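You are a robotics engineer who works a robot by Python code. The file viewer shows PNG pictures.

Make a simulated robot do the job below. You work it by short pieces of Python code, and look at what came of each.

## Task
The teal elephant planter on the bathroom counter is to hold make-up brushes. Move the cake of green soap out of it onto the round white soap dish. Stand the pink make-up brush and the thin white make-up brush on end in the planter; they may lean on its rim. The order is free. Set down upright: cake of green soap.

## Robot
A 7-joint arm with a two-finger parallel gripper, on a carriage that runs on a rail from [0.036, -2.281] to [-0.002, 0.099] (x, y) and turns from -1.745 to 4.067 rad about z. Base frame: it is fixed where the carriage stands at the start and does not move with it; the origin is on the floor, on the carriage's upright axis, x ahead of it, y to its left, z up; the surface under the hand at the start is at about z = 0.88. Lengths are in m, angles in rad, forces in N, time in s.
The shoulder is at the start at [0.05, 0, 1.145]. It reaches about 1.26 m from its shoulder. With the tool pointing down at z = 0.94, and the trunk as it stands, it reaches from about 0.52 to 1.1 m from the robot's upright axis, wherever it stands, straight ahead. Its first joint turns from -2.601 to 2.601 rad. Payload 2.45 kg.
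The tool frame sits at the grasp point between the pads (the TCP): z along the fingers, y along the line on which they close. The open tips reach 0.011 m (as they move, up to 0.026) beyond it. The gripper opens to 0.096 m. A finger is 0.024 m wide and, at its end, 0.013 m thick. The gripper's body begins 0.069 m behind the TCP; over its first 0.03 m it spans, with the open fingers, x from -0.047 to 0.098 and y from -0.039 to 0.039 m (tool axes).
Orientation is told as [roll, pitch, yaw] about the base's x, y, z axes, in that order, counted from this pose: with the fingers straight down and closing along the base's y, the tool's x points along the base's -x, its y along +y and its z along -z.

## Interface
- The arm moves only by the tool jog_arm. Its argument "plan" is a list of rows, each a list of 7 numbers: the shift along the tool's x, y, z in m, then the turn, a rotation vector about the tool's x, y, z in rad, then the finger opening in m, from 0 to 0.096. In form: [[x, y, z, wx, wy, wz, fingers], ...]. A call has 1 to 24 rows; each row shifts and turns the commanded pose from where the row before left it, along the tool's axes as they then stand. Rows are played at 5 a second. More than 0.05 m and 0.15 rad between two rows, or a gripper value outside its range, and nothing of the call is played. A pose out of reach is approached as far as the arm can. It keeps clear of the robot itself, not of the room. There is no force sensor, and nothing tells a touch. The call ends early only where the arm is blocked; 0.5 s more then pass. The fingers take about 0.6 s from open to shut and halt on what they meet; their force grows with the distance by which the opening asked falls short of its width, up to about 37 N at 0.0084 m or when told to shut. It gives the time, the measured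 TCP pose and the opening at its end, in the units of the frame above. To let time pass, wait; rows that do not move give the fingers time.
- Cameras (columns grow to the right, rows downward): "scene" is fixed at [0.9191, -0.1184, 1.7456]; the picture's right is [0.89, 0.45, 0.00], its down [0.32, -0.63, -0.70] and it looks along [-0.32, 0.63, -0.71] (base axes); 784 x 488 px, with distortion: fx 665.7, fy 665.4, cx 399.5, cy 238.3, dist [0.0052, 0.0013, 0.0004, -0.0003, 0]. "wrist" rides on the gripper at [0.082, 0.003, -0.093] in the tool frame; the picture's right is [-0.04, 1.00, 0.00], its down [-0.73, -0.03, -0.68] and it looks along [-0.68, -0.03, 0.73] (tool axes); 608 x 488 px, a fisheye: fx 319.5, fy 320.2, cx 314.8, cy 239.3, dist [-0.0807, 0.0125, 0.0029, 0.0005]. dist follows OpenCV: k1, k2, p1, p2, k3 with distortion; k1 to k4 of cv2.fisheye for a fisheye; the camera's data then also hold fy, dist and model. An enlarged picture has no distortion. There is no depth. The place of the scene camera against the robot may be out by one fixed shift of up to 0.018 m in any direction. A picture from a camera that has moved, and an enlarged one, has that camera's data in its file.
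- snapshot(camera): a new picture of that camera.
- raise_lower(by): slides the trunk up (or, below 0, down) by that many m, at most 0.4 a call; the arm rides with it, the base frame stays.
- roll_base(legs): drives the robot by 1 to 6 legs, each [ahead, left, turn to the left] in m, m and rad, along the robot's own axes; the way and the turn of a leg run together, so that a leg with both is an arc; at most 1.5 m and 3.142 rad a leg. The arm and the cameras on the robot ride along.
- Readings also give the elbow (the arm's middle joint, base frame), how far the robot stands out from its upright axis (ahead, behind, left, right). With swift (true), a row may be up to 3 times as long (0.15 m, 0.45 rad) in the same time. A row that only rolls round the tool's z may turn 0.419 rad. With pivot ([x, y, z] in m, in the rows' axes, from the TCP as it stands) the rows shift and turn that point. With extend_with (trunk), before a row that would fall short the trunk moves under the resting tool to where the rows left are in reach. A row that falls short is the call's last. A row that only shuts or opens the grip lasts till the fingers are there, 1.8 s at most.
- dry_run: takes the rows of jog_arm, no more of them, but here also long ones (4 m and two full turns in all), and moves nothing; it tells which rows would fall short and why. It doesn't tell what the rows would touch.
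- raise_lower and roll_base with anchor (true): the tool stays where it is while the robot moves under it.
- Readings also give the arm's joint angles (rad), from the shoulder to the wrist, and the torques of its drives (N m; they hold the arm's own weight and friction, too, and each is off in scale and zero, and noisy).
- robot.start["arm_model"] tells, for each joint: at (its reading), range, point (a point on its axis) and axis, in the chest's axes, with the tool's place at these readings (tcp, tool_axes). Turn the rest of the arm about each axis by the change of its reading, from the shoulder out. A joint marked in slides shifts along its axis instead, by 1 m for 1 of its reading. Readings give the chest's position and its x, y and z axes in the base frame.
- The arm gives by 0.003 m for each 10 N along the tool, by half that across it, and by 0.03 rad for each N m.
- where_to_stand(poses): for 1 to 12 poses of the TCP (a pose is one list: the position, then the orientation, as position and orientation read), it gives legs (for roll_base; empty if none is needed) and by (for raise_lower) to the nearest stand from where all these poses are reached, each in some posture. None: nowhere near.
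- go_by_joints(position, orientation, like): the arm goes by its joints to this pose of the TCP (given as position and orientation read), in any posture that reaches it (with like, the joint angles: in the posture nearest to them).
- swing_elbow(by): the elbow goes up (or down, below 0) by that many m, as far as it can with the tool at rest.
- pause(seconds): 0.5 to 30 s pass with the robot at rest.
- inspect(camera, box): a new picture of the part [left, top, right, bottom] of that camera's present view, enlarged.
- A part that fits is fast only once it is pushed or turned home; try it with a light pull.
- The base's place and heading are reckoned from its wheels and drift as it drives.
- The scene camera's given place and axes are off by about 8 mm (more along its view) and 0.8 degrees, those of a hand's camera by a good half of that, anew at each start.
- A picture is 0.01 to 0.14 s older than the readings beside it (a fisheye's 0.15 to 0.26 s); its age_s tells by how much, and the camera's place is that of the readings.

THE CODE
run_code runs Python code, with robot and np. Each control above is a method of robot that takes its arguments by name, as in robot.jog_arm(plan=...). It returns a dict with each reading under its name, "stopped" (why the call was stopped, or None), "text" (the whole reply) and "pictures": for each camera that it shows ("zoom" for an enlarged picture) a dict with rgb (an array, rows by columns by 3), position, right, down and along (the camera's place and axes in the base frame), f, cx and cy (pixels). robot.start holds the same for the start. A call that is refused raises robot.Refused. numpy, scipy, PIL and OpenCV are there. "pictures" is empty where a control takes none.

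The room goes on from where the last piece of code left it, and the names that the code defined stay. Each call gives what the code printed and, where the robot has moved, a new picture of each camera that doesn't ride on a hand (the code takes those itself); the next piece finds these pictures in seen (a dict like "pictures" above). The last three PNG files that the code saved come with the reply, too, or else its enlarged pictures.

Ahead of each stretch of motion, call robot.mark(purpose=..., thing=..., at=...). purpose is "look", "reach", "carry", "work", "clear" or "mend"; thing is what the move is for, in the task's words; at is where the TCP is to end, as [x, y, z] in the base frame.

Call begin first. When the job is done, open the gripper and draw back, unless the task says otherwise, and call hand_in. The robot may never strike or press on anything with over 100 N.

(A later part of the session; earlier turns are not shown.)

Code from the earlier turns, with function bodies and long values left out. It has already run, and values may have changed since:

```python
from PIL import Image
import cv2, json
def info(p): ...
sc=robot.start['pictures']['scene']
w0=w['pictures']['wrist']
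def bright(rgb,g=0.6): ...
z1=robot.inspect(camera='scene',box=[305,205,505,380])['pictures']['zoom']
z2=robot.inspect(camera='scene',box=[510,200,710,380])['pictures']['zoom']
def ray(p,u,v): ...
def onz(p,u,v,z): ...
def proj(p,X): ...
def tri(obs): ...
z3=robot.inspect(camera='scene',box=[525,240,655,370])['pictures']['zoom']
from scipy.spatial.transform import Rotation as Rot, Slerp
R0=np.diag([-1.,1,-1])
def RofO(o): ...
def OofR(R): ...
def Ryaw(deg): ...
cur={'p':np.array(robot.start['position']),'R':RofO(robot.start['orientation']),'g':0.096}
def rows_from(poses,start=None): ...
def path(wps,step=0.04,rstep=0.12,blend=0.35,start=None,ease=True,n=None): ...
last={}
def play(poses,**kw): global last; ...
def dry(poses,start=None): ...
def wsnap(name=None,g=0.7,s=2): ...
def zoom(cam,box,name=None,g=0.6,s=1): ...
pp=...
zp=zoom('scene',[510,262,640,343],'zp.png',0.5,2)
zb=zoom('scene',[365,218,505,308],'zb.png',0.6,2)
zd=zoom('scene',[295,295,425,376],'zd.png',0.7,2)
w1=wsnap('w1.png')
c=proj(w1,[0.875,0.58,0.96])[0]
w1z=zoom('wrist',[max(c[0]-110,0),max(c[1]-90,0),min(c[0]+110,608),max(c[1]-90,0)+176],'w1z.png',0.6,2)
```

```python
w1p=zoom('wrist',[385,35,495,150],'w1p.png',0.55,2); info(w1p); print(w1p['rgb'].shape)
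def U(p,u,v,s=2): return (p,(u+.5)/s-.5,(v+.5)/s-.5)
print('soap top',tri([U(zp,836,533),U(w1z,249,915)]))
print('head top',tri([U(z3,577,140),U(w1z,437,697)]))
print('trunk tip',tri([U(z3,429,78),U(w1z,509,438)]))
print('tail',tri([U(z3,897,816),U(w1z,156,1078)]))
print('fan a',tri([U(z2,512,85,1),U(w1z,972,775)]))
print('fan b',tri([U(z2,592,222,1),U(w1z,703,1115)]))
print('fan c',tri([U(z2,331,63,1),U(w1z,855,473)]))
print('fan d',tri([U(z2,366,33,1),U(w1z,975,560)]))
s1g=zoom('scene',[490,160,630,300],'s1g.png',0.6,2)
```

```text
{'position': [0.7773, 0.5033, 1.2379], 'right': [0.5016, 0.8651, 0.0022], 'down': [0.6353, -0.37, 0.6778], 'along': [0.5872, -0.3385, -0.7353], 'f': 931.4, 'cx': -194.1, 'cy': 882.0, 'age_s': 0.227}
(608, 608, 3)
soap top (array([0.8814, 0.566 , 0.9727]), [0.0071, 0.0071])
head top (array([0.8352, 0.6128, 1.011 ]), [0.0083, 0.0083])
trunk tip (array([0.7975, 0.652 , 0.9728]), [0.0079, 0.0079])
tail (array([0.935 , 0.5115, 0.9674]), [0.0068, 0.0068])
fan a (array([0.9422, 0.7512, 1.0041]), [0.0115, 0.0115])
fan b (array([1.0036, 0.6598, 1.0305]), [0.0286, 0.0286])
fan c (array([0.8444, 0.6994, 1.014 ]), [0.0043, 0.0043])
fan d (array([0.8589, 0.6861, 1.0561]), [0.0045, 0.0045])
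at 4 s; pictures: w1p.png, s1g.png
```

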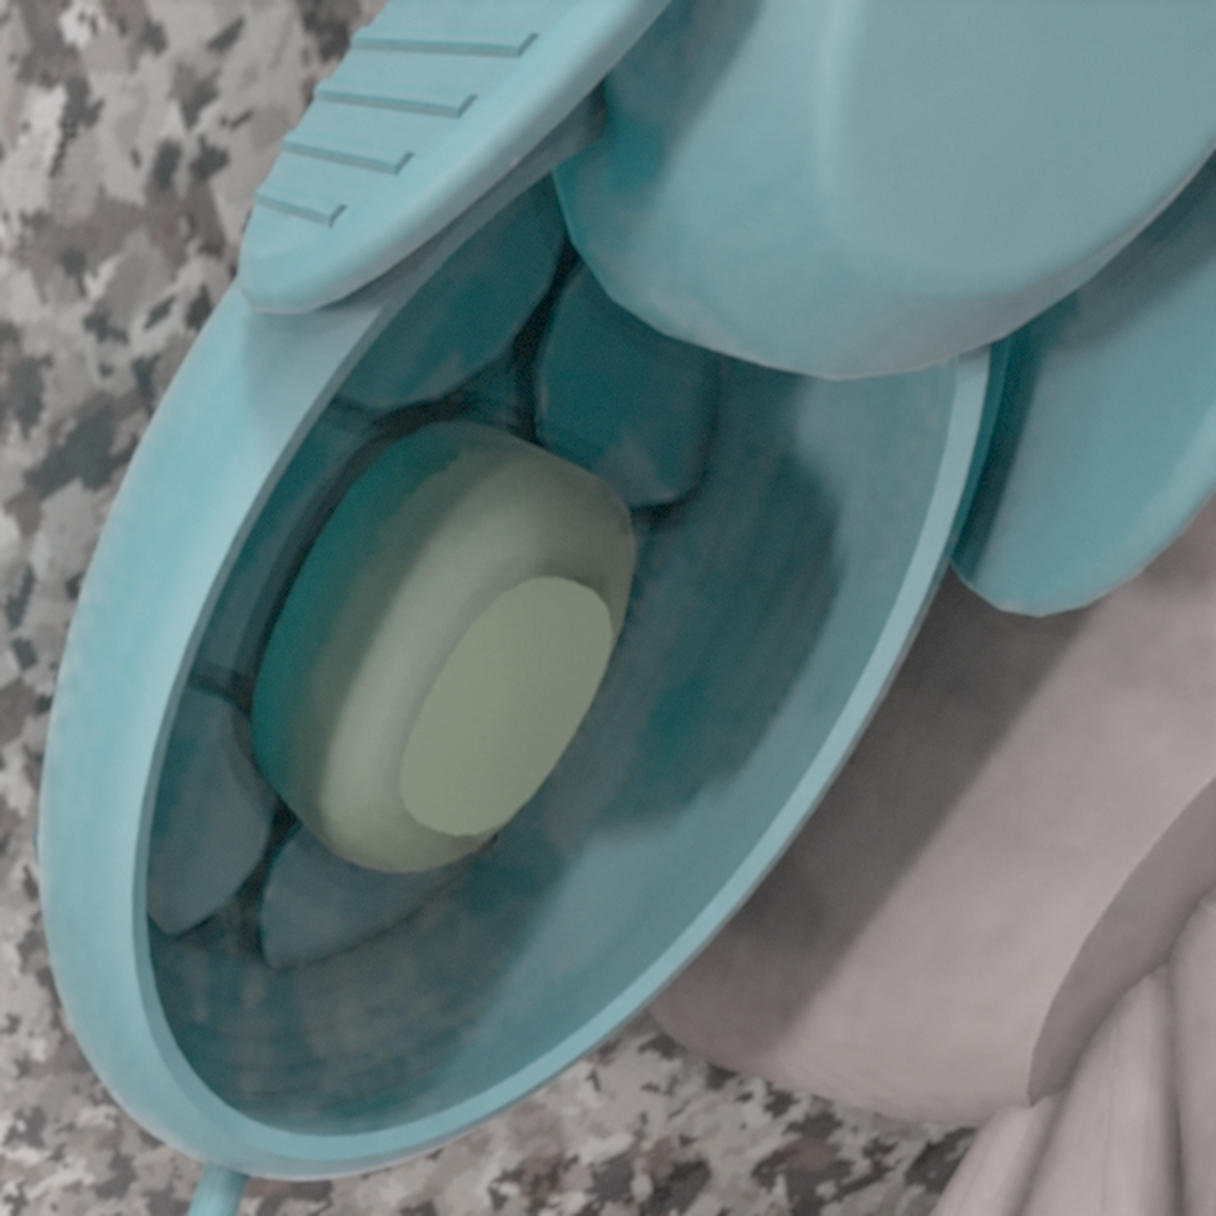

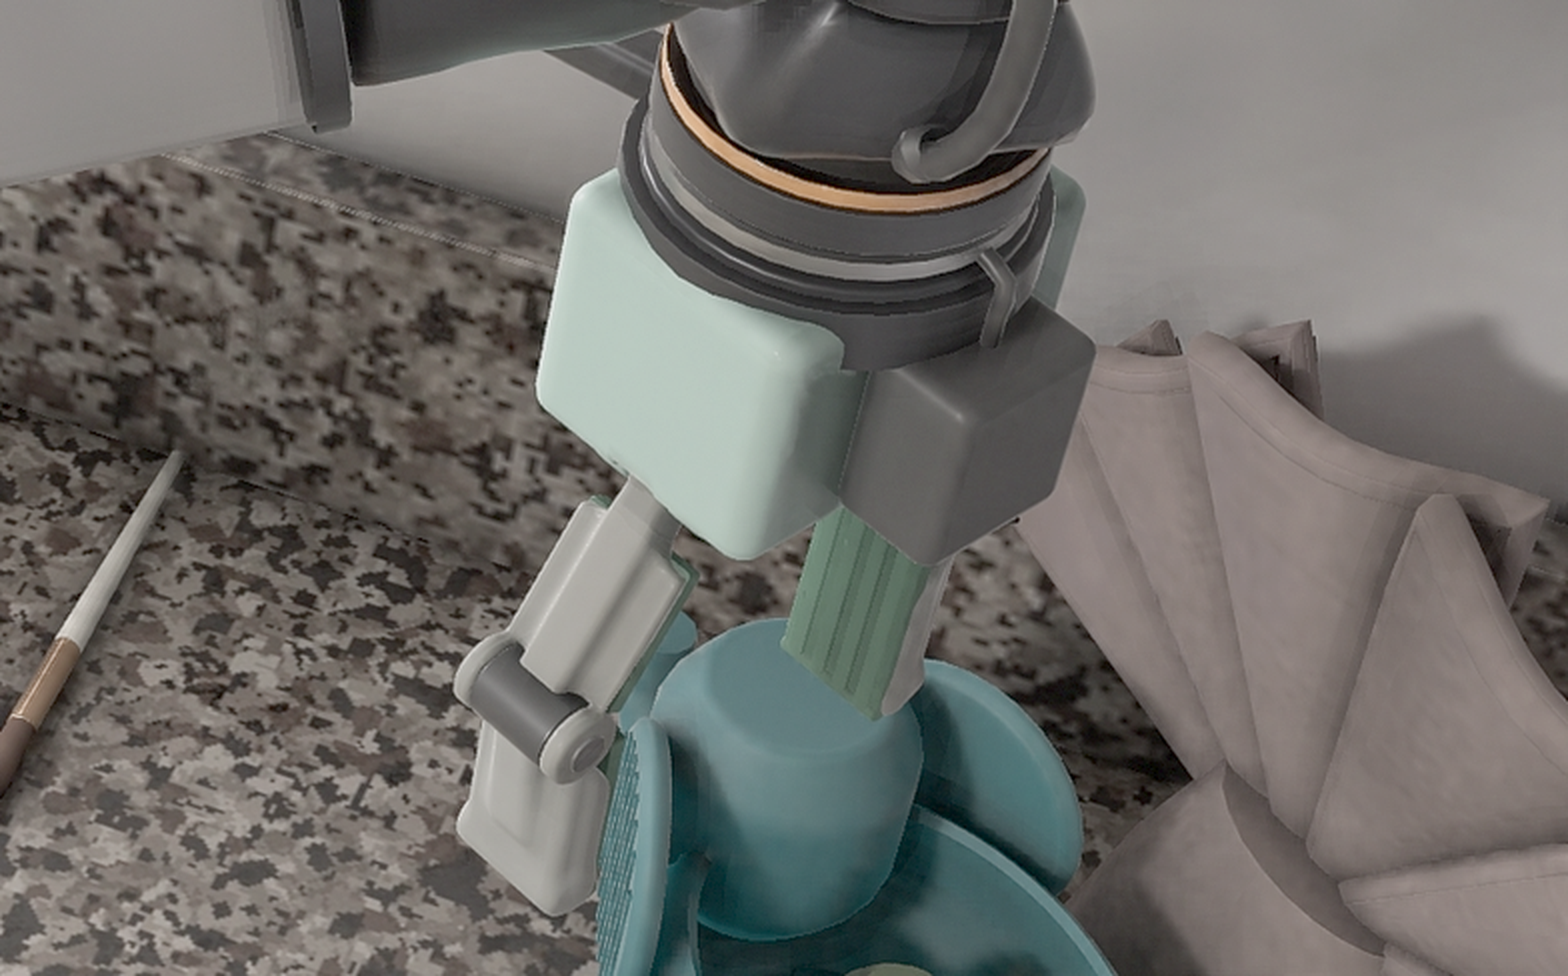

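```python
views=[]
def addview(p,kind,r=None):
    r=r or last
    v=dict(p); v['kind']=kind; v['tp']=np.array(r['position']); v['tR']=RofO(r['orientation']); v['stop']=r['time']; views.append(v); return v
def ortho(p,x0,x1,y0,y1,z,res=0.0005):
    xs=np.arange(x0,x1,res); ys=np.arange(y1,y0,-res)
    X,Y=np.meshgrid(xs,ys); P=np.c_[X.ravel(),Y.ravel(),np.full(X.size,z)]
    uv=proj(p,P).astype(np.float32)
    front=((P-np.array(p['position']))@np.array(p['along']))>0.01; uv[~front]=-10
    im=cv2.remap(p['rgb'],uv[:,0].reshape(X.shape),uv[:,1].reshape(X.shape),cv2.INTER_CUBIC,borderValue=0)
    return im
addview(w0,'w',robot.start); 
W1=[addview(p,'w') for p in (w1,w1z,w1p)]
W1.append(addview(zoom('wrist',[270,0,400,130]),'w'))
W1.append(addview(zoom('wrist',[270,90,410,230]),'w'))
S=[addview(p,'s') for p in (sc,z1,z2,z3,zp,zb,zd)]
S.append(addview(zoom('scene',[420,300,600,412]),'s'))
S.append(addview(zoom('scene',[520,340,700,452]),'s'))
S.append(addview(zoom('scene',[400,230,580,342]),'s'))
a=ortho(W1[3],0.7,1.05,0.35,0.7,0.88); b=ortho(S[7],0.7,1.05,0.35,0.7,0.88)
a2=ortho(W1[4],0.7,1.05,0.35,0.7,0.88); b2=ortho(S[8],0.7,1.05,0.35,0.7,0.88)
Image.fromarray(bright(np.vstack([np.hstack([a,b]),np.hstack([a2,b2])]))).save('o.png')
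```

```text
at 4 s; pictures: o.png
```

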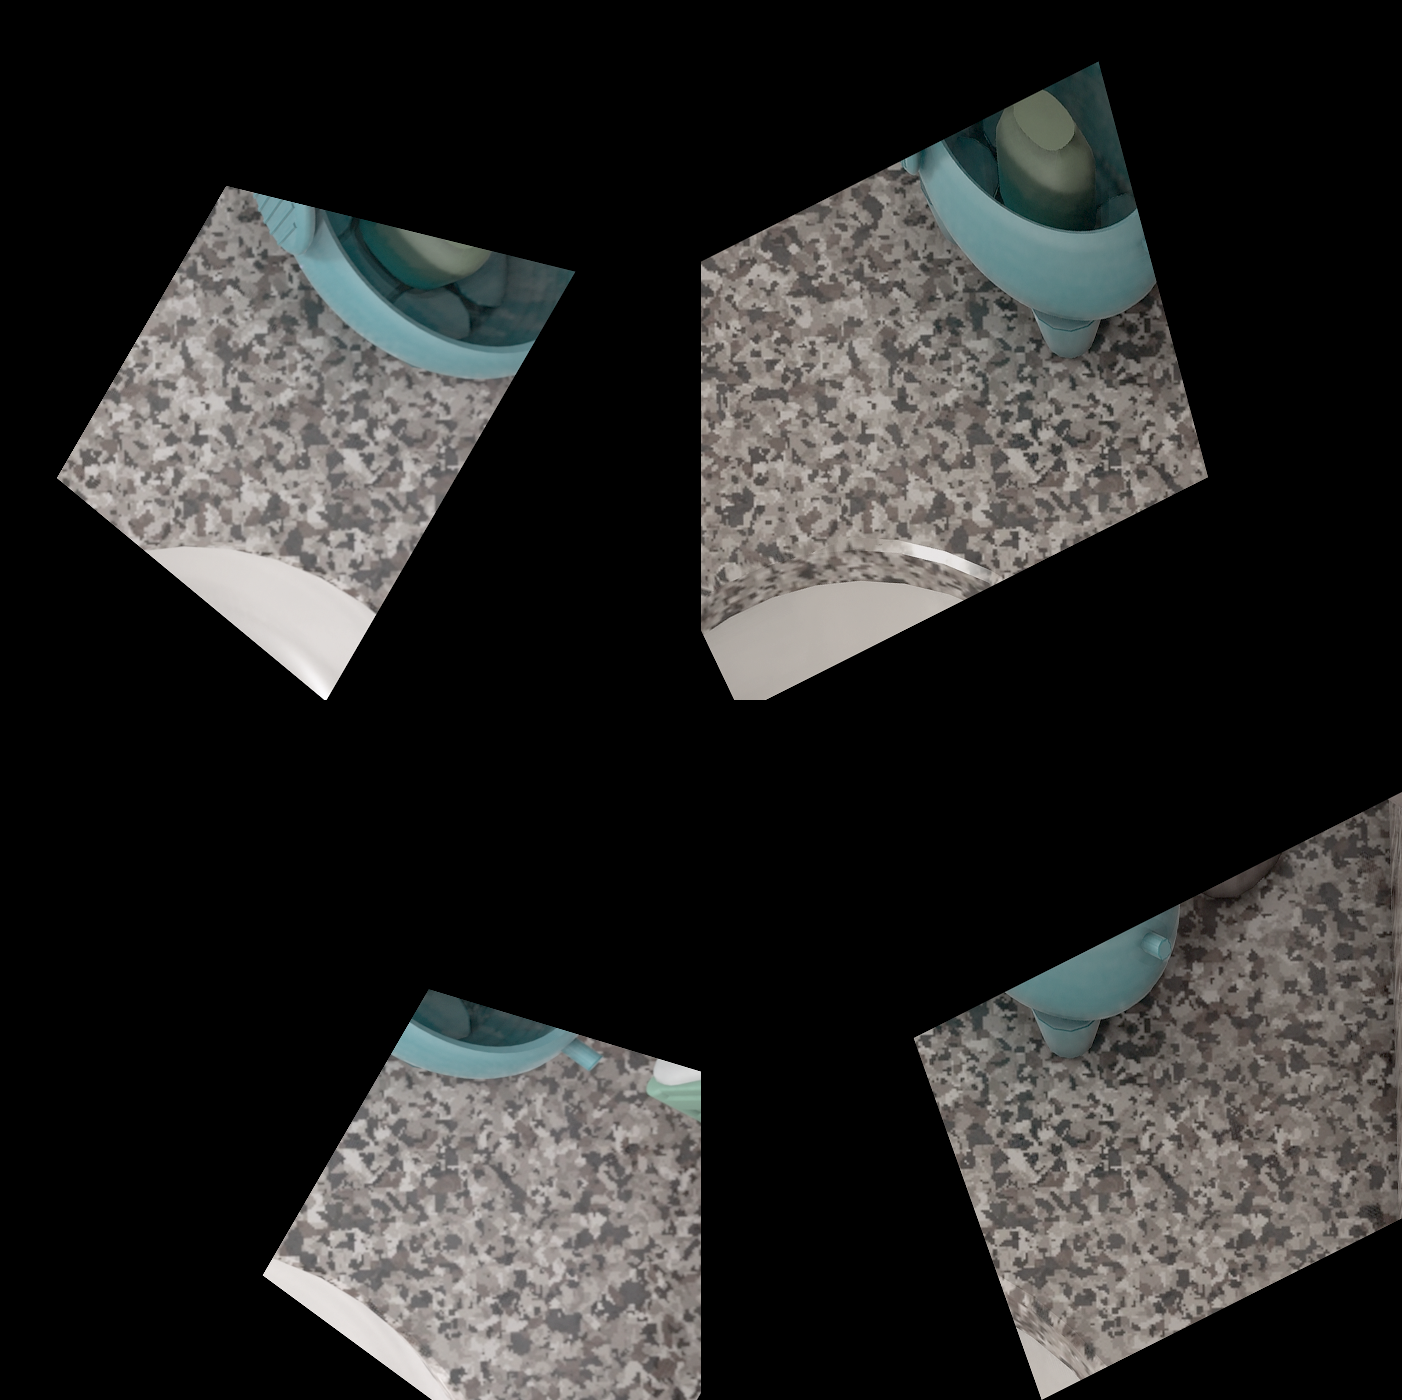

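```python
from scipy.optimize import least_squares
cal={'wt':np.zeros(3),'wr':np.zeros(3),'st':np.zeros(3),'sr':np.zeros(3),'z':0.88,'stop':{}}
def campose(v,c=None):
    c=c or cal
    C=np.array([v['right'],v['down'],v['along']]).T; o=np.array(v['position'],float)
    if v['kind']=='s':
        return o+c['st'],Rot.from_rotvec(c['sr']).as_matrix()@C
    tR=v['tR']; o=o+tR@c['wt']; C=Rot.from_rotvec(tR@c['wr']).as_matrix()@C
    d=c['stop'].get(v['stop'])
    if d is not None:
        Q=Rot.from_rotvec(d[3:]).as_matrix(); o=v['tp']+Q@(o-v['tp'])+d[:3]; C=Q@C
    return o,C
def fx(v,c=None):
    o,C=campose(v,c); q=dict(v); q.update(position=o,right=C[:,0],down=C[:,1],along=C[:,2]); return q
def camdir(v,u,w):
    o,d=ray(v,u,w); return np.array([v['right'],v['down'],v['along']])@d
def prep(im):
    g=cv2.cvtColor(im,cv2.COLOR_RGB2GRAY).astype(np.float32); g=np.log(g+8)
    return cv2.GaussianBlur(g,(0,0),1.2)-cv2.GaussianBlur(g,(0,0),10)
def match(va,vb,box=(0.5,1.05,0.1,0.74),hw=26,sr=44,stride=40,thr=0.75,res=0.0005):
    A,B=fx(va),fx(vb); z=cal['z']
    a=ortho(A,*box,z,res); b=ortho(B,*box,z,res)
    def ok(im):
        f=im.astype(np.float32); m=(f.max(2)>0)&((f[...,1]-f[...,0])<0.08*f[...,0]+3); return cv2.erode(m.astype(np.uint8),np.ones((5,5),np.uint8))
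    ma=ok(a); mb=ok(b); ga,gb=prep(a),prep(b); out=[]
    for i in range(hw+sr,a.shape[0]-hw-sr,stride):
        for j in range(hw+sr,a.shape[1]-hw-sr,stride):
            if ma[i-hw:i+hw+1,j-hw:j+hw+1].mean()<0.97 or mb[i-hw:i+hw+1,j-hw:j+hw+1].mean()<0.9: continue
            t=ga[i-hw:i+hw+1,j-hw:j+hw+1]
            if t.std()<0.08: continue
            m=cv2.matchTemplate(gb[i-hw-sr:i+hw+sr+1,j-hw-sr:j+hw+sr+1],t,cv2.TM_CCOEFF_NORMED)
            _,mx,_,(x,y)=cv2.minMaxLoc(m)
            if mx<thr or x in(0,2*sr) or y in (0,2*sr): continue
            dx=0.5*(m[y,x-1]-m[y,x+1])/(m[y,x-1]-2*mx+m[y,x+1]); dy=0.5*(m[y-1,x]-m[y+1,x])/(m[y-1,x]-2*mx+m[y+1,x])
            Pa=np.array([box[0]+j*res,box[3]-i*res,z]); Pb=Pa+np.array([(x+dx-sr)*res,-(y+dy-sr)*res,0])
            oa,Ca=campose(va); ob,Cb=campose(vb)
            out.append((Ca.T@(Pa-oa),Cb.T@(Pb-ob),Pb-Pa))
    if len(out)<3: return None
    D=np.array([o[2] for o in out]); keep=np.linalg.norm(D-np.median(D,0),axis=1)<0.005
    return (va,vb,np.array([o[0] for o in out])[keep],np.array([o[1] for o in out])[keep],np.median(D,0))
pairs=[]
def addpairs(As,Bs,**kw):
    for a in As:
        for b in Bs:
            m=match(a,b,**kw)
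            if m is not None and len(m[2])>=3: pairs.append(m); print(len(m[2]),m[4],end=' | ')
    print()
pts=[]   # list of lists of (view,u,v)
toolobs=[] # (view,u,v,point in tool frame, sigma)
def solve():
    stops=sorted({v['stop'] for m in pairs for v in m[:2] if v['kind']=='w'})
    def unpack(x): return {'wt':x[0:3],'wr':x[3:6],'st':x[6:9],'sr':x[9:12],'z':x[12],'stop':{s:x[13+6*i:19+6*i] for i,s in enumerate(stops)}}
    PD=[[(v,camdir(v,u,w)) for v,u,w in ob] for ob in pts]
    TD=[(v,camdir(v,u,w),np.array(X),s) for v,u,w,X,s in toolobs]
    def f(x,parts=False):
        c=unpack(x); r1=[];r2=[];r3=[]
        for va,vb,da,db,_ in pairs:
            oa,Ca=campose(va,c); ob,Cb=campose(vb,c); A=da@Ca.T; B=db@Cb.T
            Pa=oa+A*((c['z']-oa[2])/A[:,2:]); Pb=ob+B*((c['z']-ob[2])/B[:,2:])
            r1.append(((Pa-Pb)[:,:2]/0.0004/max(1,np.sqrt(len(A)/12))).ravel())
        for ob in PD:
            L=[];A=np.zeros((3,3));b=np.zeros(3)
            for v,d in ob:
                o,C=campose(v,c); d=C@d; M=np.eye(3)-np.outer(d,d); A+=M;b+=M@o;L.append((M,o))
            X=np.linalg.solve(A,b); r2+= [M@(X-o)/0.0004 for M,o in L]
        for v,d,X,s in TD:
            o,C=campose(v,c); d=C@d; Xw=v['tp']+v['tR']@X; e=Xw-o; r3.append((e-d*(d@e))/s)
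        pr=np.r_[x[0:3]/0.003,x[3:6]/0.006,x[6:9]/0.011,x[9:12]/0.01,(x[12]-0.88)/0.005,x[13:]/np.tile([.0005]*3+[.0012]*3,len(stops))]
        if parts: return r1,r2,r3
        return np.concatenate(r1+r2+r3+[pr])
    x0=np.r_[cal['wt'],cal['wr'],cal['st'],cal['sr'],cal['z'],np.zeros(6*len(stops))]
    s=least_squares(f,x0,loss='soft_l1',f_scale=2,x_scale=0.005); cal.update(unpack(s.x))
    sd=np.sqrt(np.diag(np.linalg.inv(s.jac.T@s.jac)))
    r1,r2,r3=f(s.x,True)
    print({k:np.round(v,4) for k,v in cal.items() if k!='stop'}); print('sd',sd[:13])
    print('rms plane',np.sqrt(np.mean(np.concatenate(r1)**2)),'pts',[round(float(np.linalg.norm(r)),1) for r in r2],'tool',[round(float(np.linalg.norm(r)),1) for r in r3])
    print({k:v for k,v in cal['stop'].items()})
addpairs([W1[1],W1[3],W1[4]],[S[7],S[8],S[9]])
addpairs([views[0]],[S[7],S[8]],thr=0.6,hw=36)
addpairs([views[0]],[W1[0]],box=(0.6,1.05,-0.2,0.5),thr=0.6,hw=36)
def V(v,u,w,s=2): return (v,(u+.5)/s-.5,(w+.5)/s-.5)
pts+= [[V(S[4],836,533),V(W1[2],506,705)],[V(S[3],577,140),V(W1[1],437,697)],[V(S[3],429,78),V(W1[1],509,438)]]
solve()
def T(ob): return tri([(fx(v),u,w) for v,u,w in ob])
for ob in pts: print(T(ob))
```

```text
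18 [-0.0175 -0.0005  0.    ] | 18 [-0.0187 -0.0004  0.    ] | 29 [-0.0163 -0.0013  0.    ] | 36 [-0.0178  0.0002  0.    ] | 11 [-0.0184 -0.0003  0.    ] | 6 [-0.0187 -0.0002  0.    ] | 27 [-0.019  -0.0001  0.    ] | 
7 [-0.0097  0.0077  0.    ] | 5 [-0.0097  0.0089  0.    ] | 
124 [0.0065 0.009  0.    ] | 
{'wt': array([-0.0009, -0.0012,  0.0006]), 'wr': array([-0.0016, -0.0125,  0.0091]), 'st': array([ 0.012 , -0.0179,  0.0221]), 'sr': array([-0.0022, -0.0089, -0.0081]), 'z': np.float64(0.8783)}
sd [0.003  0.0029 0.0026 0.001  0.0012 0.0028 0.0032 0.0029 0.0036 0.0019
 0.0019 0.0028 0.0027]
rms plane 0.4120972117192294 pts [0.4, 0.4, 2.7, 2.7, 0.4, 0.4] tool []
{0.0: array([ 0.0001,  0.0001, -0.0005, -0.0001,  0.    , -0.0012]), 3.5: array([-0.0001, -0.0001,  0.0004, -0.    , -0.0004,  0.0008])}
(array([0.8993, 0.572 , 0.9563]), [0.0002, 0.0002])
(array([0.851 , 0.6262, 0.9902]), [0.0011, 0.0011])
(array([0.811, 0.667, 0.951]), [0.0001, 0.0001])
at 4 s; pictures: none, as the robot has not moved
```

```python
f1=addview(zoom('wrist',[170,160,490,320],'f1.png',0.7,2),'w'); info({k:v for k,v in f1.items() if k in('f','cx','cy')}); print(f1['rgb'].shape)
sg=addview(zoom('scene',[490,220,620,301],None),'s')
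def draw(v,P,name,s=2,g=0.6,cols=None,lines=None,crop=None):
    h,w=v['rgb'].shape[:2]
    im=cv2.resize(bright(v['rgb'],g),(w*s,h*s),interpolation=cv2.INTER_CUBIC); F=fx(v)
    if len(P):
        for i,q in enumerate((proj(F,P)+.5)*s-.5):
            if np.all(np.abs(q)<1e4): cv2.circle(im,(int(round(q[0])),int(round(q[1]))),3,cols[i] if cols else (255,0,0),-1)
    for k,Ln in enumerate(lines or []):
        q=np.clip((proj(F,Ln)+.5)*s-.5,-1e4,1e4); cv2.polylines(im,[np.round(q).astype(np.int32)],False,[(255,0,0),(255,255,0),(0,255,0),(255,0,255),(0,128,255)][k%5],1,cv2.LINE_AA)
    if crop: im=im[crop[1]:crop[3],crop[0]:crop[2]]
    if name: Image.fromarray(im).save(name)
    return im
tp,tR=f1['tp'],f1['tR']
Pt=[tp+tR@np.array([x,y,z]) for x in(-.012,.012) for y in(-.0351,.0351) for z in (0,0.018)]
draw(sg,Pt,'sg.png'); draw(f1,Pt,'f1.png',g=0.8)
```

```text
{'f': 522.8, 'cx': 267.5, 'cy': 302.3}
(608, 608, 3)
at 4 s; pictures: sg.png, f1.png
```

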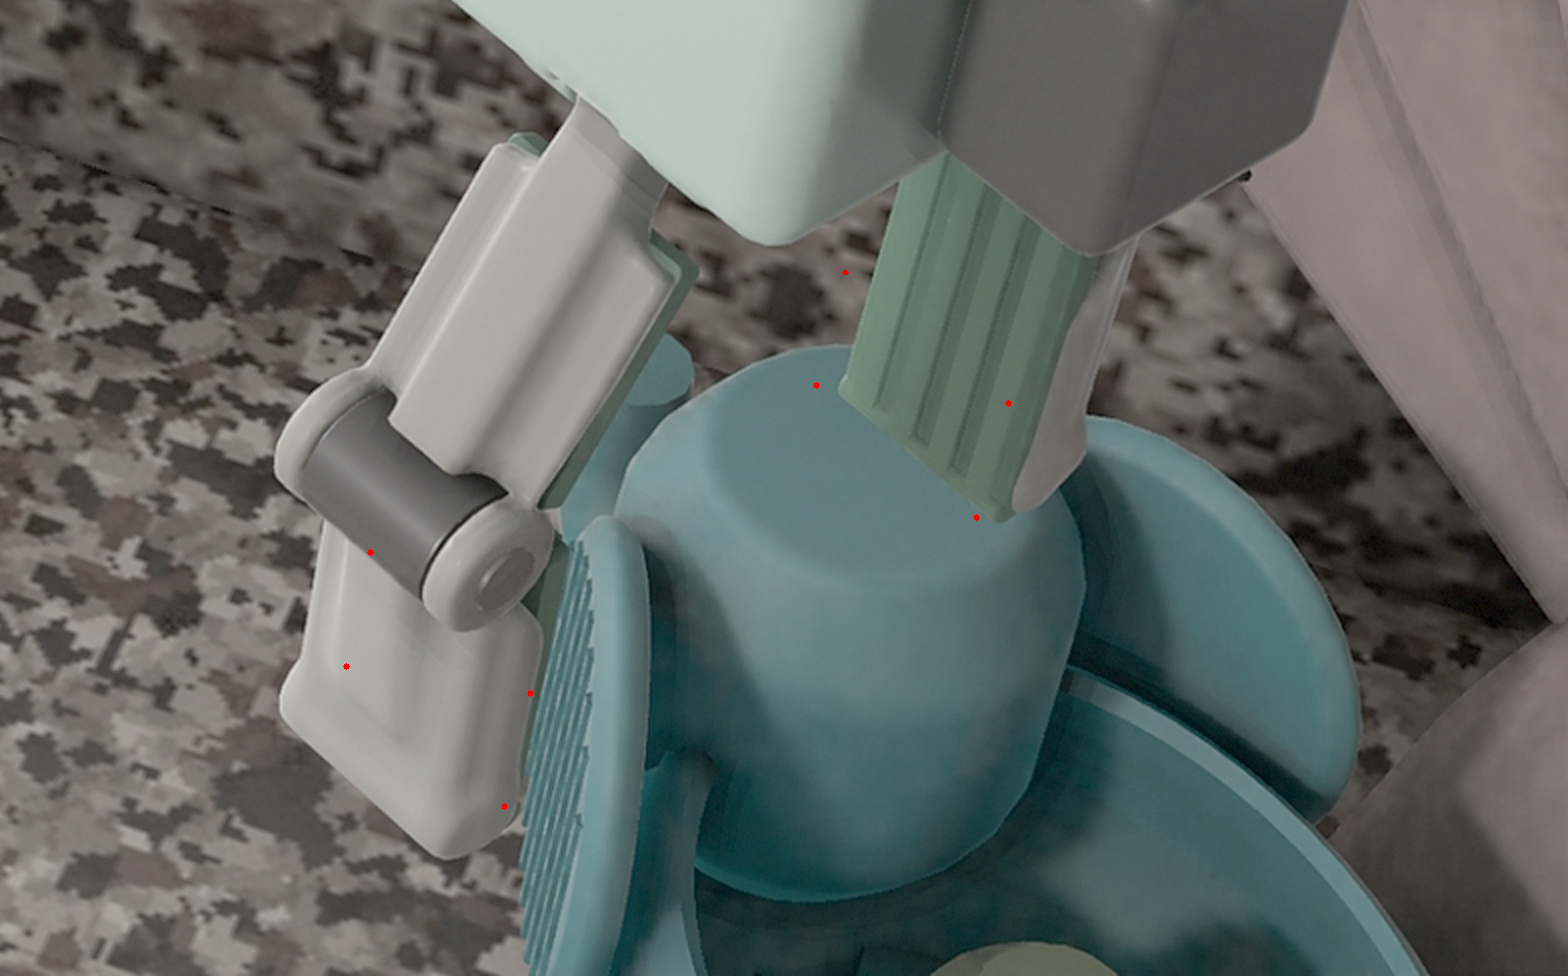

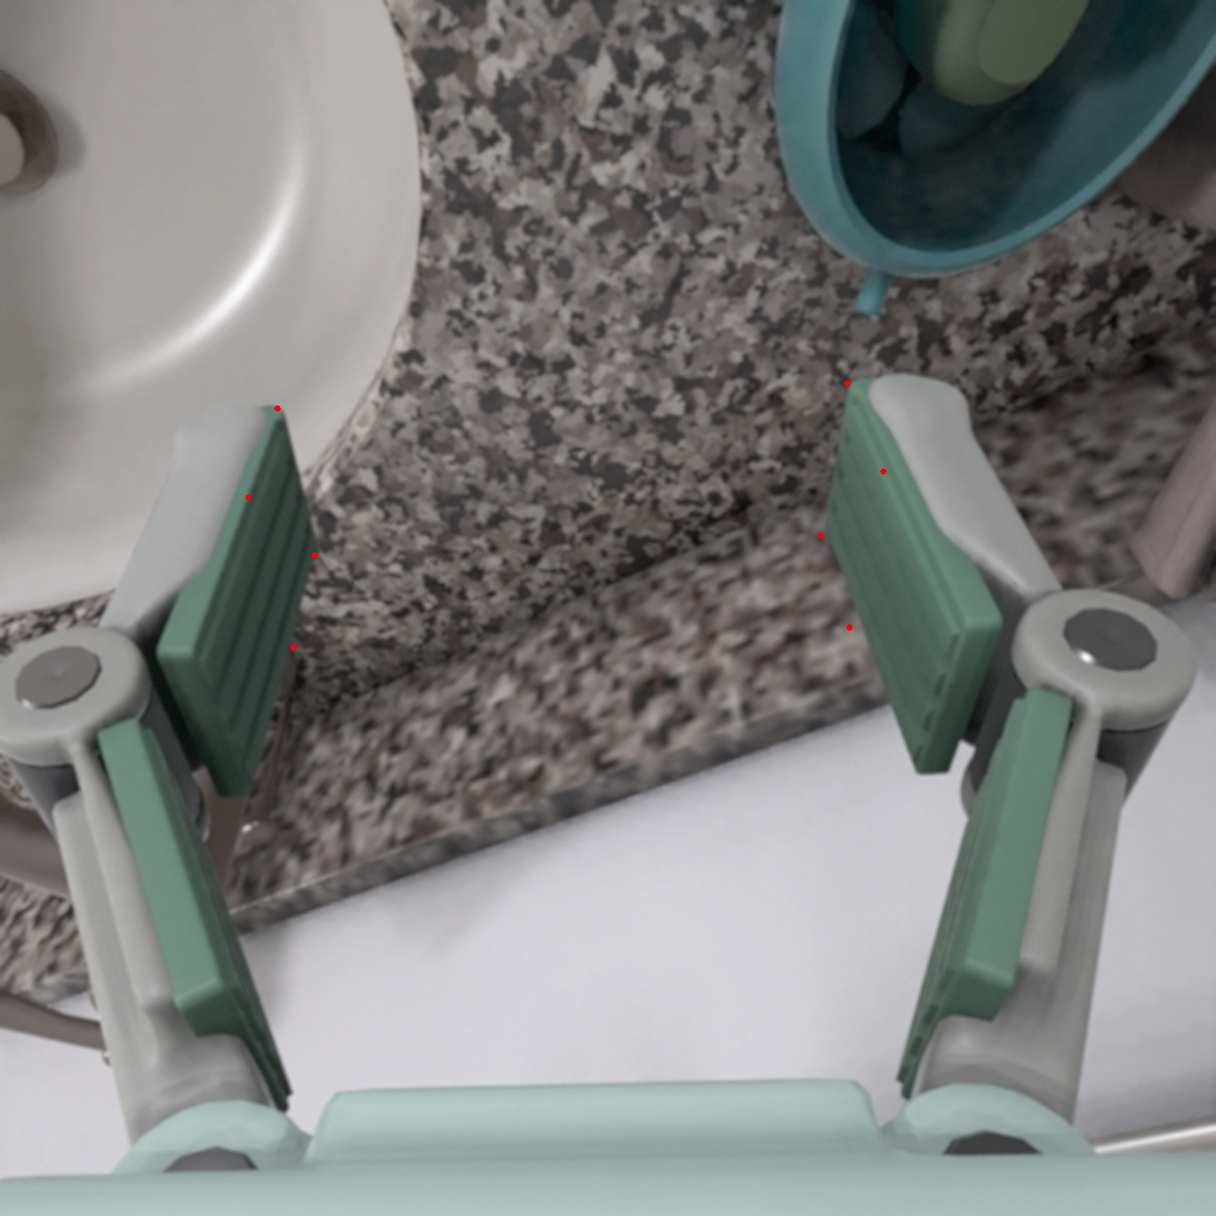

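```python
def tipz(g): 
    dy=g/2-0.008; return 0.026-(0.06-np.sqrt(0.06**2-dy**2))
print([round(tipz(g),4) for g in (0.096,0.07,0.055,0.04,0.016,0)])
tz=tipz(0.0702)
for v,u,w,X in [(f1,281,408,(.012,-.0351,tz)),(f1,316,556,(-.012,-.0351,tz)),(f1,851,382,(.012,.0351,tz)),(f1,826,534,(-.012,.0351,tz)),(sg,840,388,(.012,.0351,tz)),(sg,1002,522,(-.012,.0351,tz))]:
    toolobs.append((*V(v,u,w),X,0.001))
solve()
for ob in pts: print(T(ob))
def fit_ell(obs,x0):
    def f(x):
        r=[]
        for v,L in obs:
            F=fx(v)
            for u,w in L:
                P=onz(F,(u+.5)/2-.5,(w+.5)/2-.5,x[2]); d=P[:2]-x[:2]; c,s=np.cos(x[5]),np.sin(x[5]); a=c*d[0]+s*d[1]; b=-s*d[0]+c*d[1]
                k=np.hypot(a/x[3],b/x[4]); r.append((k-1)*np.hypot(a,b)/k)
        return np.array(r)
    s=least_squares(f,x0,x_scale=[.01]*5+[.3]); print('ell',s.x,'deg',np.degrees(s.x[5]),'rms',np.sqrt(np.mean(s.fun**2))); return s.x
def ell(x,z=None,k=1,n=60):
    t=np.linspace(0,2*np.pi,n); c,s=np.cos(x[5]),np.sin(x[5]); a=k*x[3]*np.cos(t); b=k*x[4]*np.sin(t)
    return np.c_[x[0]+c*a-s*b,x[1]+s*a+c*b,np.full(n,x[2] if z is None else z)]
rim_obs=[(S[4],[(850,198),(950,255),(1050,337),(1140,447),(1200,570),(1219,680),(1200,780),(1140,860),(1030,901),(900,886),(800,846),(700,782),(600,690),(520,590),(470,480),(455,380)]),
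 (W1[2],[(957,380),(940,490),(900,600),(840,720),(750,855),(650,966),(550,1050),(430,1118),(320,1134),(230,1100),(170,1010),(147,880),(160,750),(200,620),(260,490),(330,395)])]
rim=fit_ell(rim_obs,[.9,.57,.96,.06,.04,-.8])
top_obs=[(S[4],[(790,436),(850,452),(900,497),(930,550),(938,590),(915,620),(865,630),(810,610),(765,563),(738,510),(738,470),(760,444)]),
 (W1[2],[(550,576),(595,590),(612,635),(598,700),(560,760),(510,815),(460,835),(415,815),(401,775),(420,700),(460,635),(510,590)])]
stop_=fit_ell(top_obs,[.9,.57,.955,.016,.01,-.8])
a=draw(S[4],[],None,g=.5,lines=[ell(rim),ell(stop_)]); b=draw(W1[2],[],None,g=.5,lines=[ell(rim),ell(stop_)])
Image.fromarray(a).save('a.png');Image.fromarray(b).save('b.png')
```

```text
[np.float64(0.0107), np.float64(0.0196), np.float64(0.0227), np.float64(0.0248), np.float64(0.026), np.float64(0.0255)]
{'wt': array([-0.0002, -0.0021,  0.0014]), 'wr': array([-0.0015, -0.0124,  0.0081]), 'st': array([ 0.0098, -0.0192,  0.0207]), 'sr': array([-0.0012, -0.0104, -0.0076]), 'z': np.float64(0.8774)}
sd [0.0008 0.0007 0.0009 0.001  0.0012 0.0017 0.0021 0.0018 0.0019 0.0017
 0.0017 0.0017 0.0009]
rms plane 0.4137479415504314 pts [0.4, 0.4, 2.9, 2.9, 0.4, 0.4] tool [0.6, 0.8, 0.5, 0.4, 0.9, 1.1]
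{0.0: array([ 0.0001,  0.0001, -0.0004,  0.0001, -0.    , -0.0011]), 3.5: array([-0.0002, -0.0001,  0.0004, -0.0002, -0.0003,  0.0008])}
(array([0.898 , 0.5715, 0.9555]), [0.0001, 0.0001])
(array([0.8496, 0.6255, 0.9895]), [0.0011, 0.0011])
(array([0.8096, 0.6663, 0.9503]), [0.0001, 0.0001])
ell [ 0.8963  0.5724  0.958   0.0624  0.0442 -0.8041] deg -46.070946476517534 rms 0.0004998741494470268
ell [ 0.898   0.5708  0.9564  0.0163  0.0115 -0.8143] deg -46.654273200553064 rms 0.0002641370920658697
at 4 s; pictures: a.png, b.png
```

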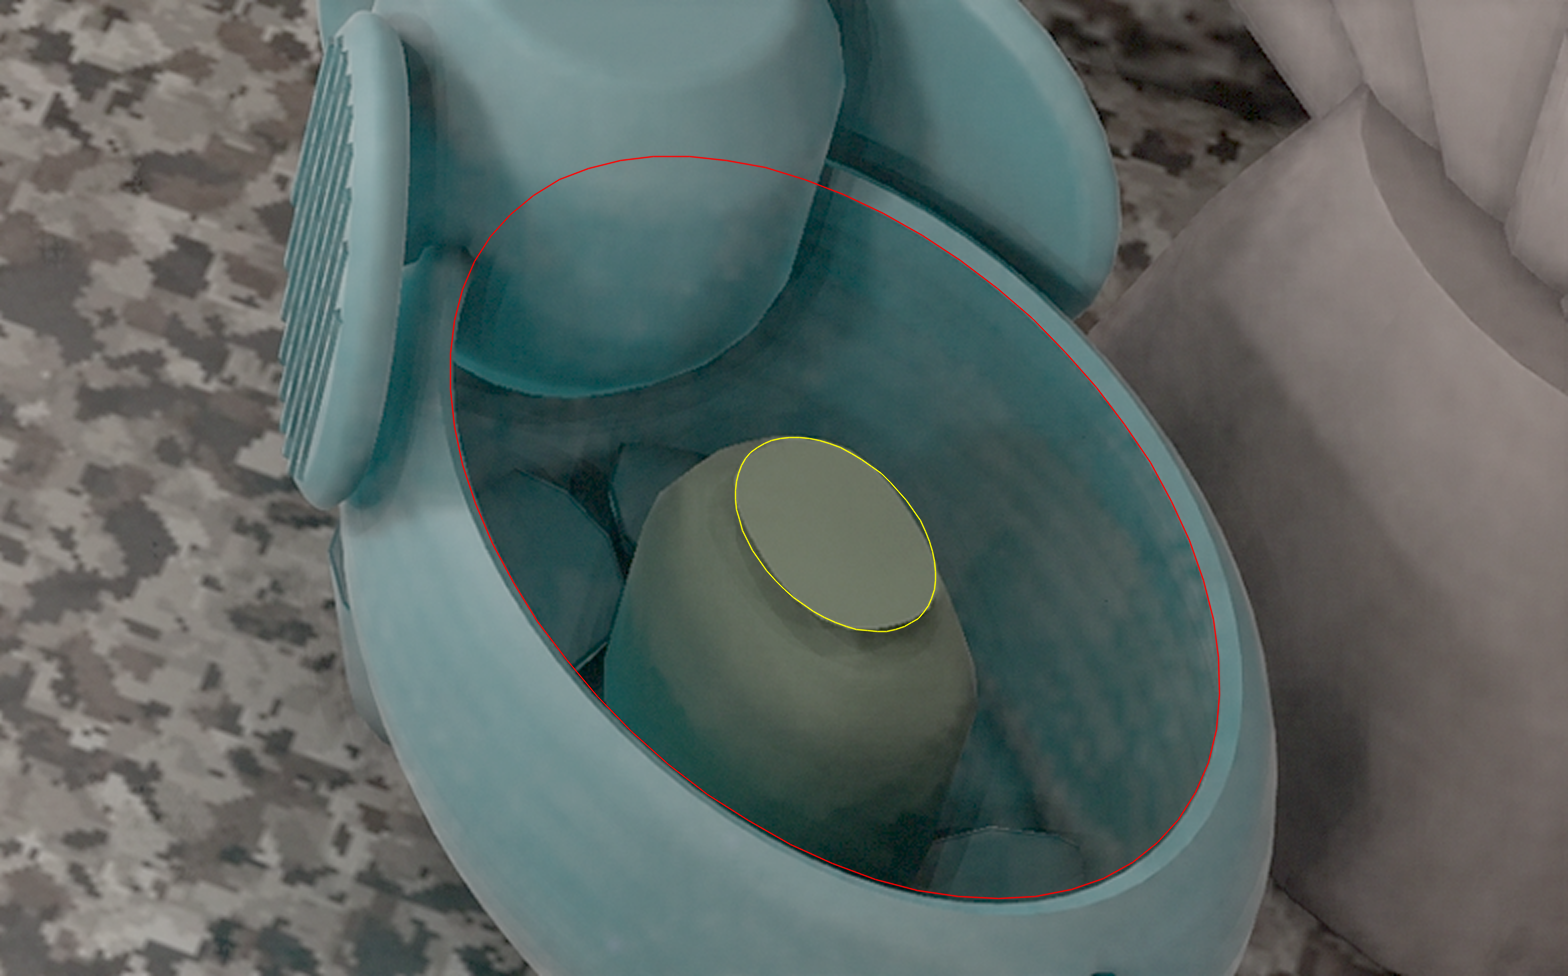

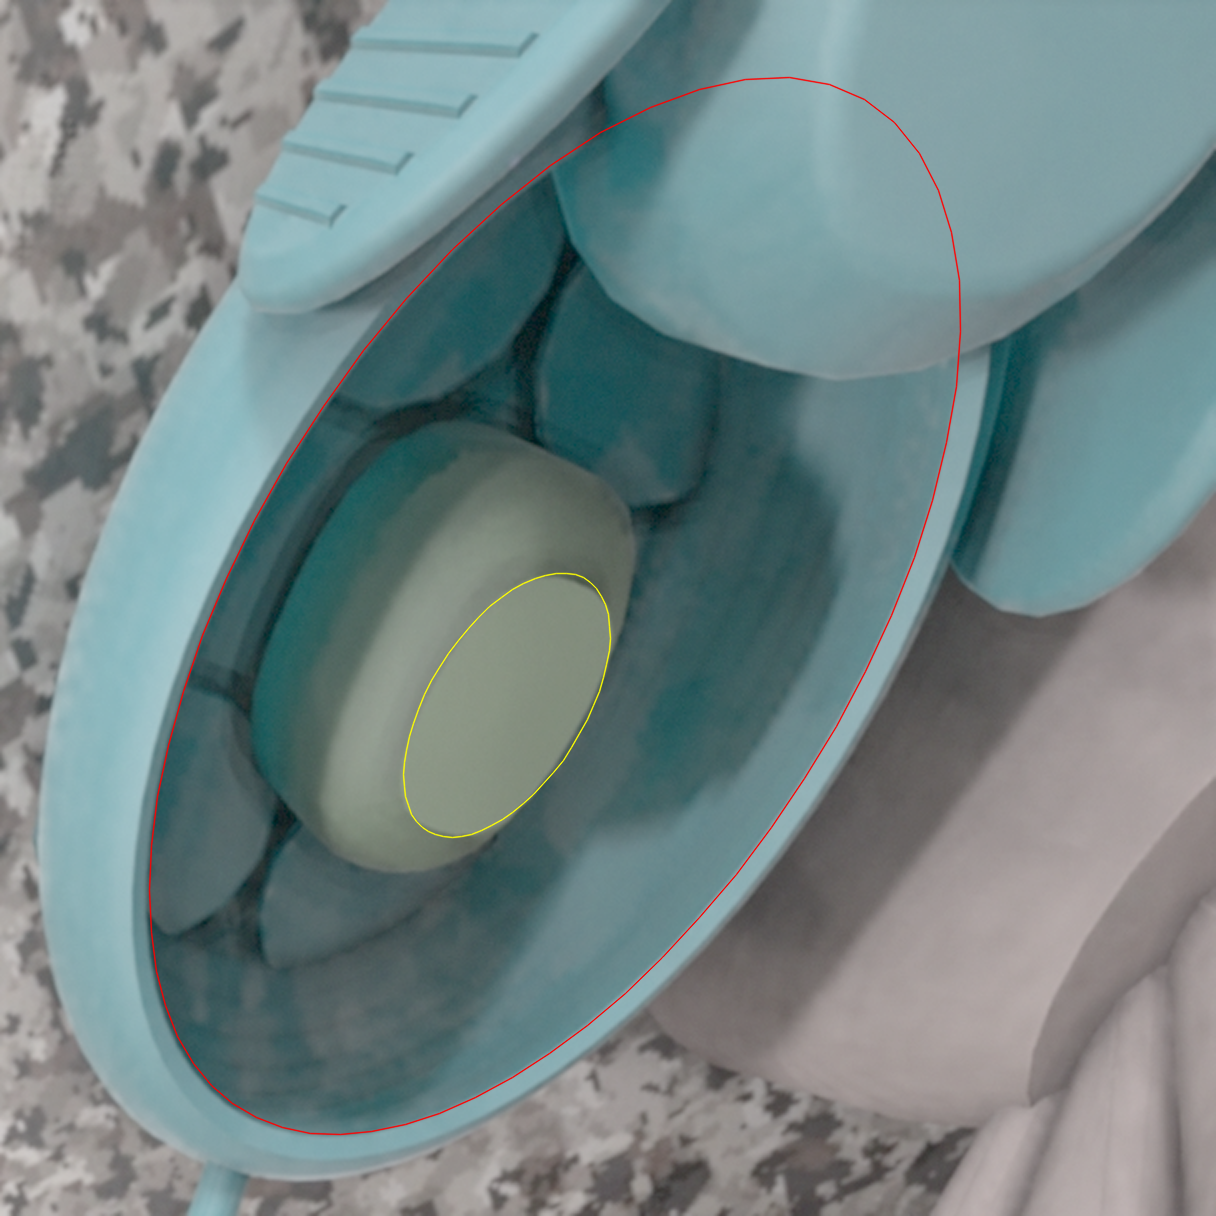

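```python
def ontoolx(v,u,w,x):
    o,d=ray(fx(v),(u+.5)/2-.5,(w+.5)/2-.5); o=v['tR'].T@(o-v['tp']); d=v['tR'].T@d; return o+d*(x-o[0])/d[0]
for n,u,w in [('kn c',1110,640),('kn out',1194,655),('kn in',1015,655),('kn low',1100,590),('tip out',965,395),('pad top',1000,620),('neck',1058,585),('Lkn c',58,675),('Ltip out',178,430)]: print(n,ontoolx(f1,u,w,0.012))
silA=np.array([(790,436),(740,444),(700,461),(660,492),(632,560),(607,655),(603,710),(560,900),(700,1000),(900,900),(940,810),(968,735),(976,680),(960,625),(938,570),(900,497),(850,452)],np.float32)
silB=np.array([(450,420),(500,430),(590,472),(625,505),(636,560),(620,630),(598,700),(560,760),(490,840),(440,868),(400,872),(350,858),(300,820),(265,765),(252,710),(265,635),(305,550),(350,480),(400,436)],np.float32)
for z in np.arange(0.956,0.885,-0.004):
    ks=[]
    for v,sil in ((S[4],silA),(W1[2],silB)):
        best=0
        for k in np.arange(0.5,2.5,0.02):
            q=(proj(fx(v),ell(stop_,z,k))+.5)*2-.5
            if min(cv2.pointPolygonTest(sil,(float(a),float(b)),True) for a,b in q)>-5: best=k
        ks.append(best)
    print(round(z,3),np.round(ks,2),'width',round(min(ks)*0.023,4))
print('leg tops',T([V(S[4],624,443),V(W1[2],583,265)]),T([V(S[4],985,828),V(W1[2],300,825)]))
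for n,a,b in [('fan a',V(S[2],512,85,1),V(W1[1],703,1115)),('fan c',V(S[2],331,63,1),V(W1[1],855,473)),('fan d',V(S[2],366,33,1),V(W1[1],975,560)),('fan e',V(S[2],420,22,1),V(W1[1],972,775))]: print(n,T([a,b]))
```

```text
kn c [ 0.012   0.0486 -0.025 ]
kn out [ 0.012   0.0552 -0.0273]
kn in [ 0.012   0.0396 -0.0265]
kn low [ 0.012   0.0503 -0.0184]
tip out [0.012  0.0479 0.0164]
pad top [ 0.012   0.0397 -0.0219]
neck [ 0.012   0.0467 -0.0175]
Lkn c [ 0.012  -0.0492 -0.0248]
Ltip out [ 0.012  -0.0479  0.0161]
0.956 [0.98 1.04] width 0.0225
0.952 [1.16 1.22] width 0.0267
0.948 [1.34 1.4 ] width 0.0308
0.944 [1.5  1.54] width 0.0345
0.94 [1.66 1.6 ] width 0.0368
0.936 [1.72 1.62] width 0.0373
0.932 [1.72 1.62] width 0.0373
0.928 [1.72 1.62] width 0.0373
0.924 [1.72 1.62] width 0.0373
0.92 [1.72 1.62] width 0.0373
0.916 [1.7  1.62] width 0.0373
0.912 [1.68 1.62] width 0.0373
0.908 [1.68 1.6 ] width 0.0368
0.904 [1.56 1.52] width 0.035
0.9 [1.46 1.4 ] width 0.0322
0.896 [1.34 1.26] width 0.029
0.892 [1.22 1.14] width 0.0262
0.888 [1.1  1.02] width 0.0235
leg tops (array([0.8654, 0.6011, 0.9226]), [0.0019, 0.0019]) (array([0.9207, 0.5526, 0.924 ]), [0.0089, 0.0089])
fan a (array([0.9626, 0.6409, 1.0877]), [0.0003, 0.0003])
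fan c (array([0.8619, 0.7338, 0.9776]), [0.0009, 0.0009])
fan d (array([0.8781, 0.72  , 1.024 ]), [0.0008, 0.0008])
fan e (array([0.9062, 0.695 , 1.0648]), [0.0002, 0.0002])
at 4 s; pictures: none, as the robot has not moved
```

```python
robot.mark(purpose='reach',thing='cake of green soap',at=[0.898,0.571,0.947])
r=play(path([([0.898,0.571,1.07],Ryaw(-46.3),0.052),([0.898,0.571,1.015],Ryaw(-46.3),0.05)],step=0.035))
W2=[addview(wsnap('w2.png'),'w')]
W2.append(addview(zoom('wrist',[220,40,420,240],'w2z.png',0.55,2),'w'))
for b in ([60,60,230,230],[400,80,560,240],[100,0,260,130]): W2.append(addview(zoom('wrist',b),'w'))
S2=addview(zoom('scene',[500,230,680,342],'s2.png',0.55,2),'s')
draw(W2[1],[],'w2z.png',g=.55,lines=[ell(rim),ell(stop_)]);
```

```text
t 5.8 pos [0.8977, 0.571, 1.0136] ori [-0.002, -0.001, -0.809] gap 0.0501 err [-0.0003  0.     -0.0014] [-0.0021  0.0008 -0.0009] 
 q [-0.592, 1.655, 0.279, 0.286, -0.002, -1.655, 1.401] tau [-0.37, 36.87, 4.92, 2.12, 0.05, -0.07, 0.22] chest [0.0004, 0.0005, 1.1446]
at 6 s; pictures: scene, w2.png, s2.png, w2z.png
```

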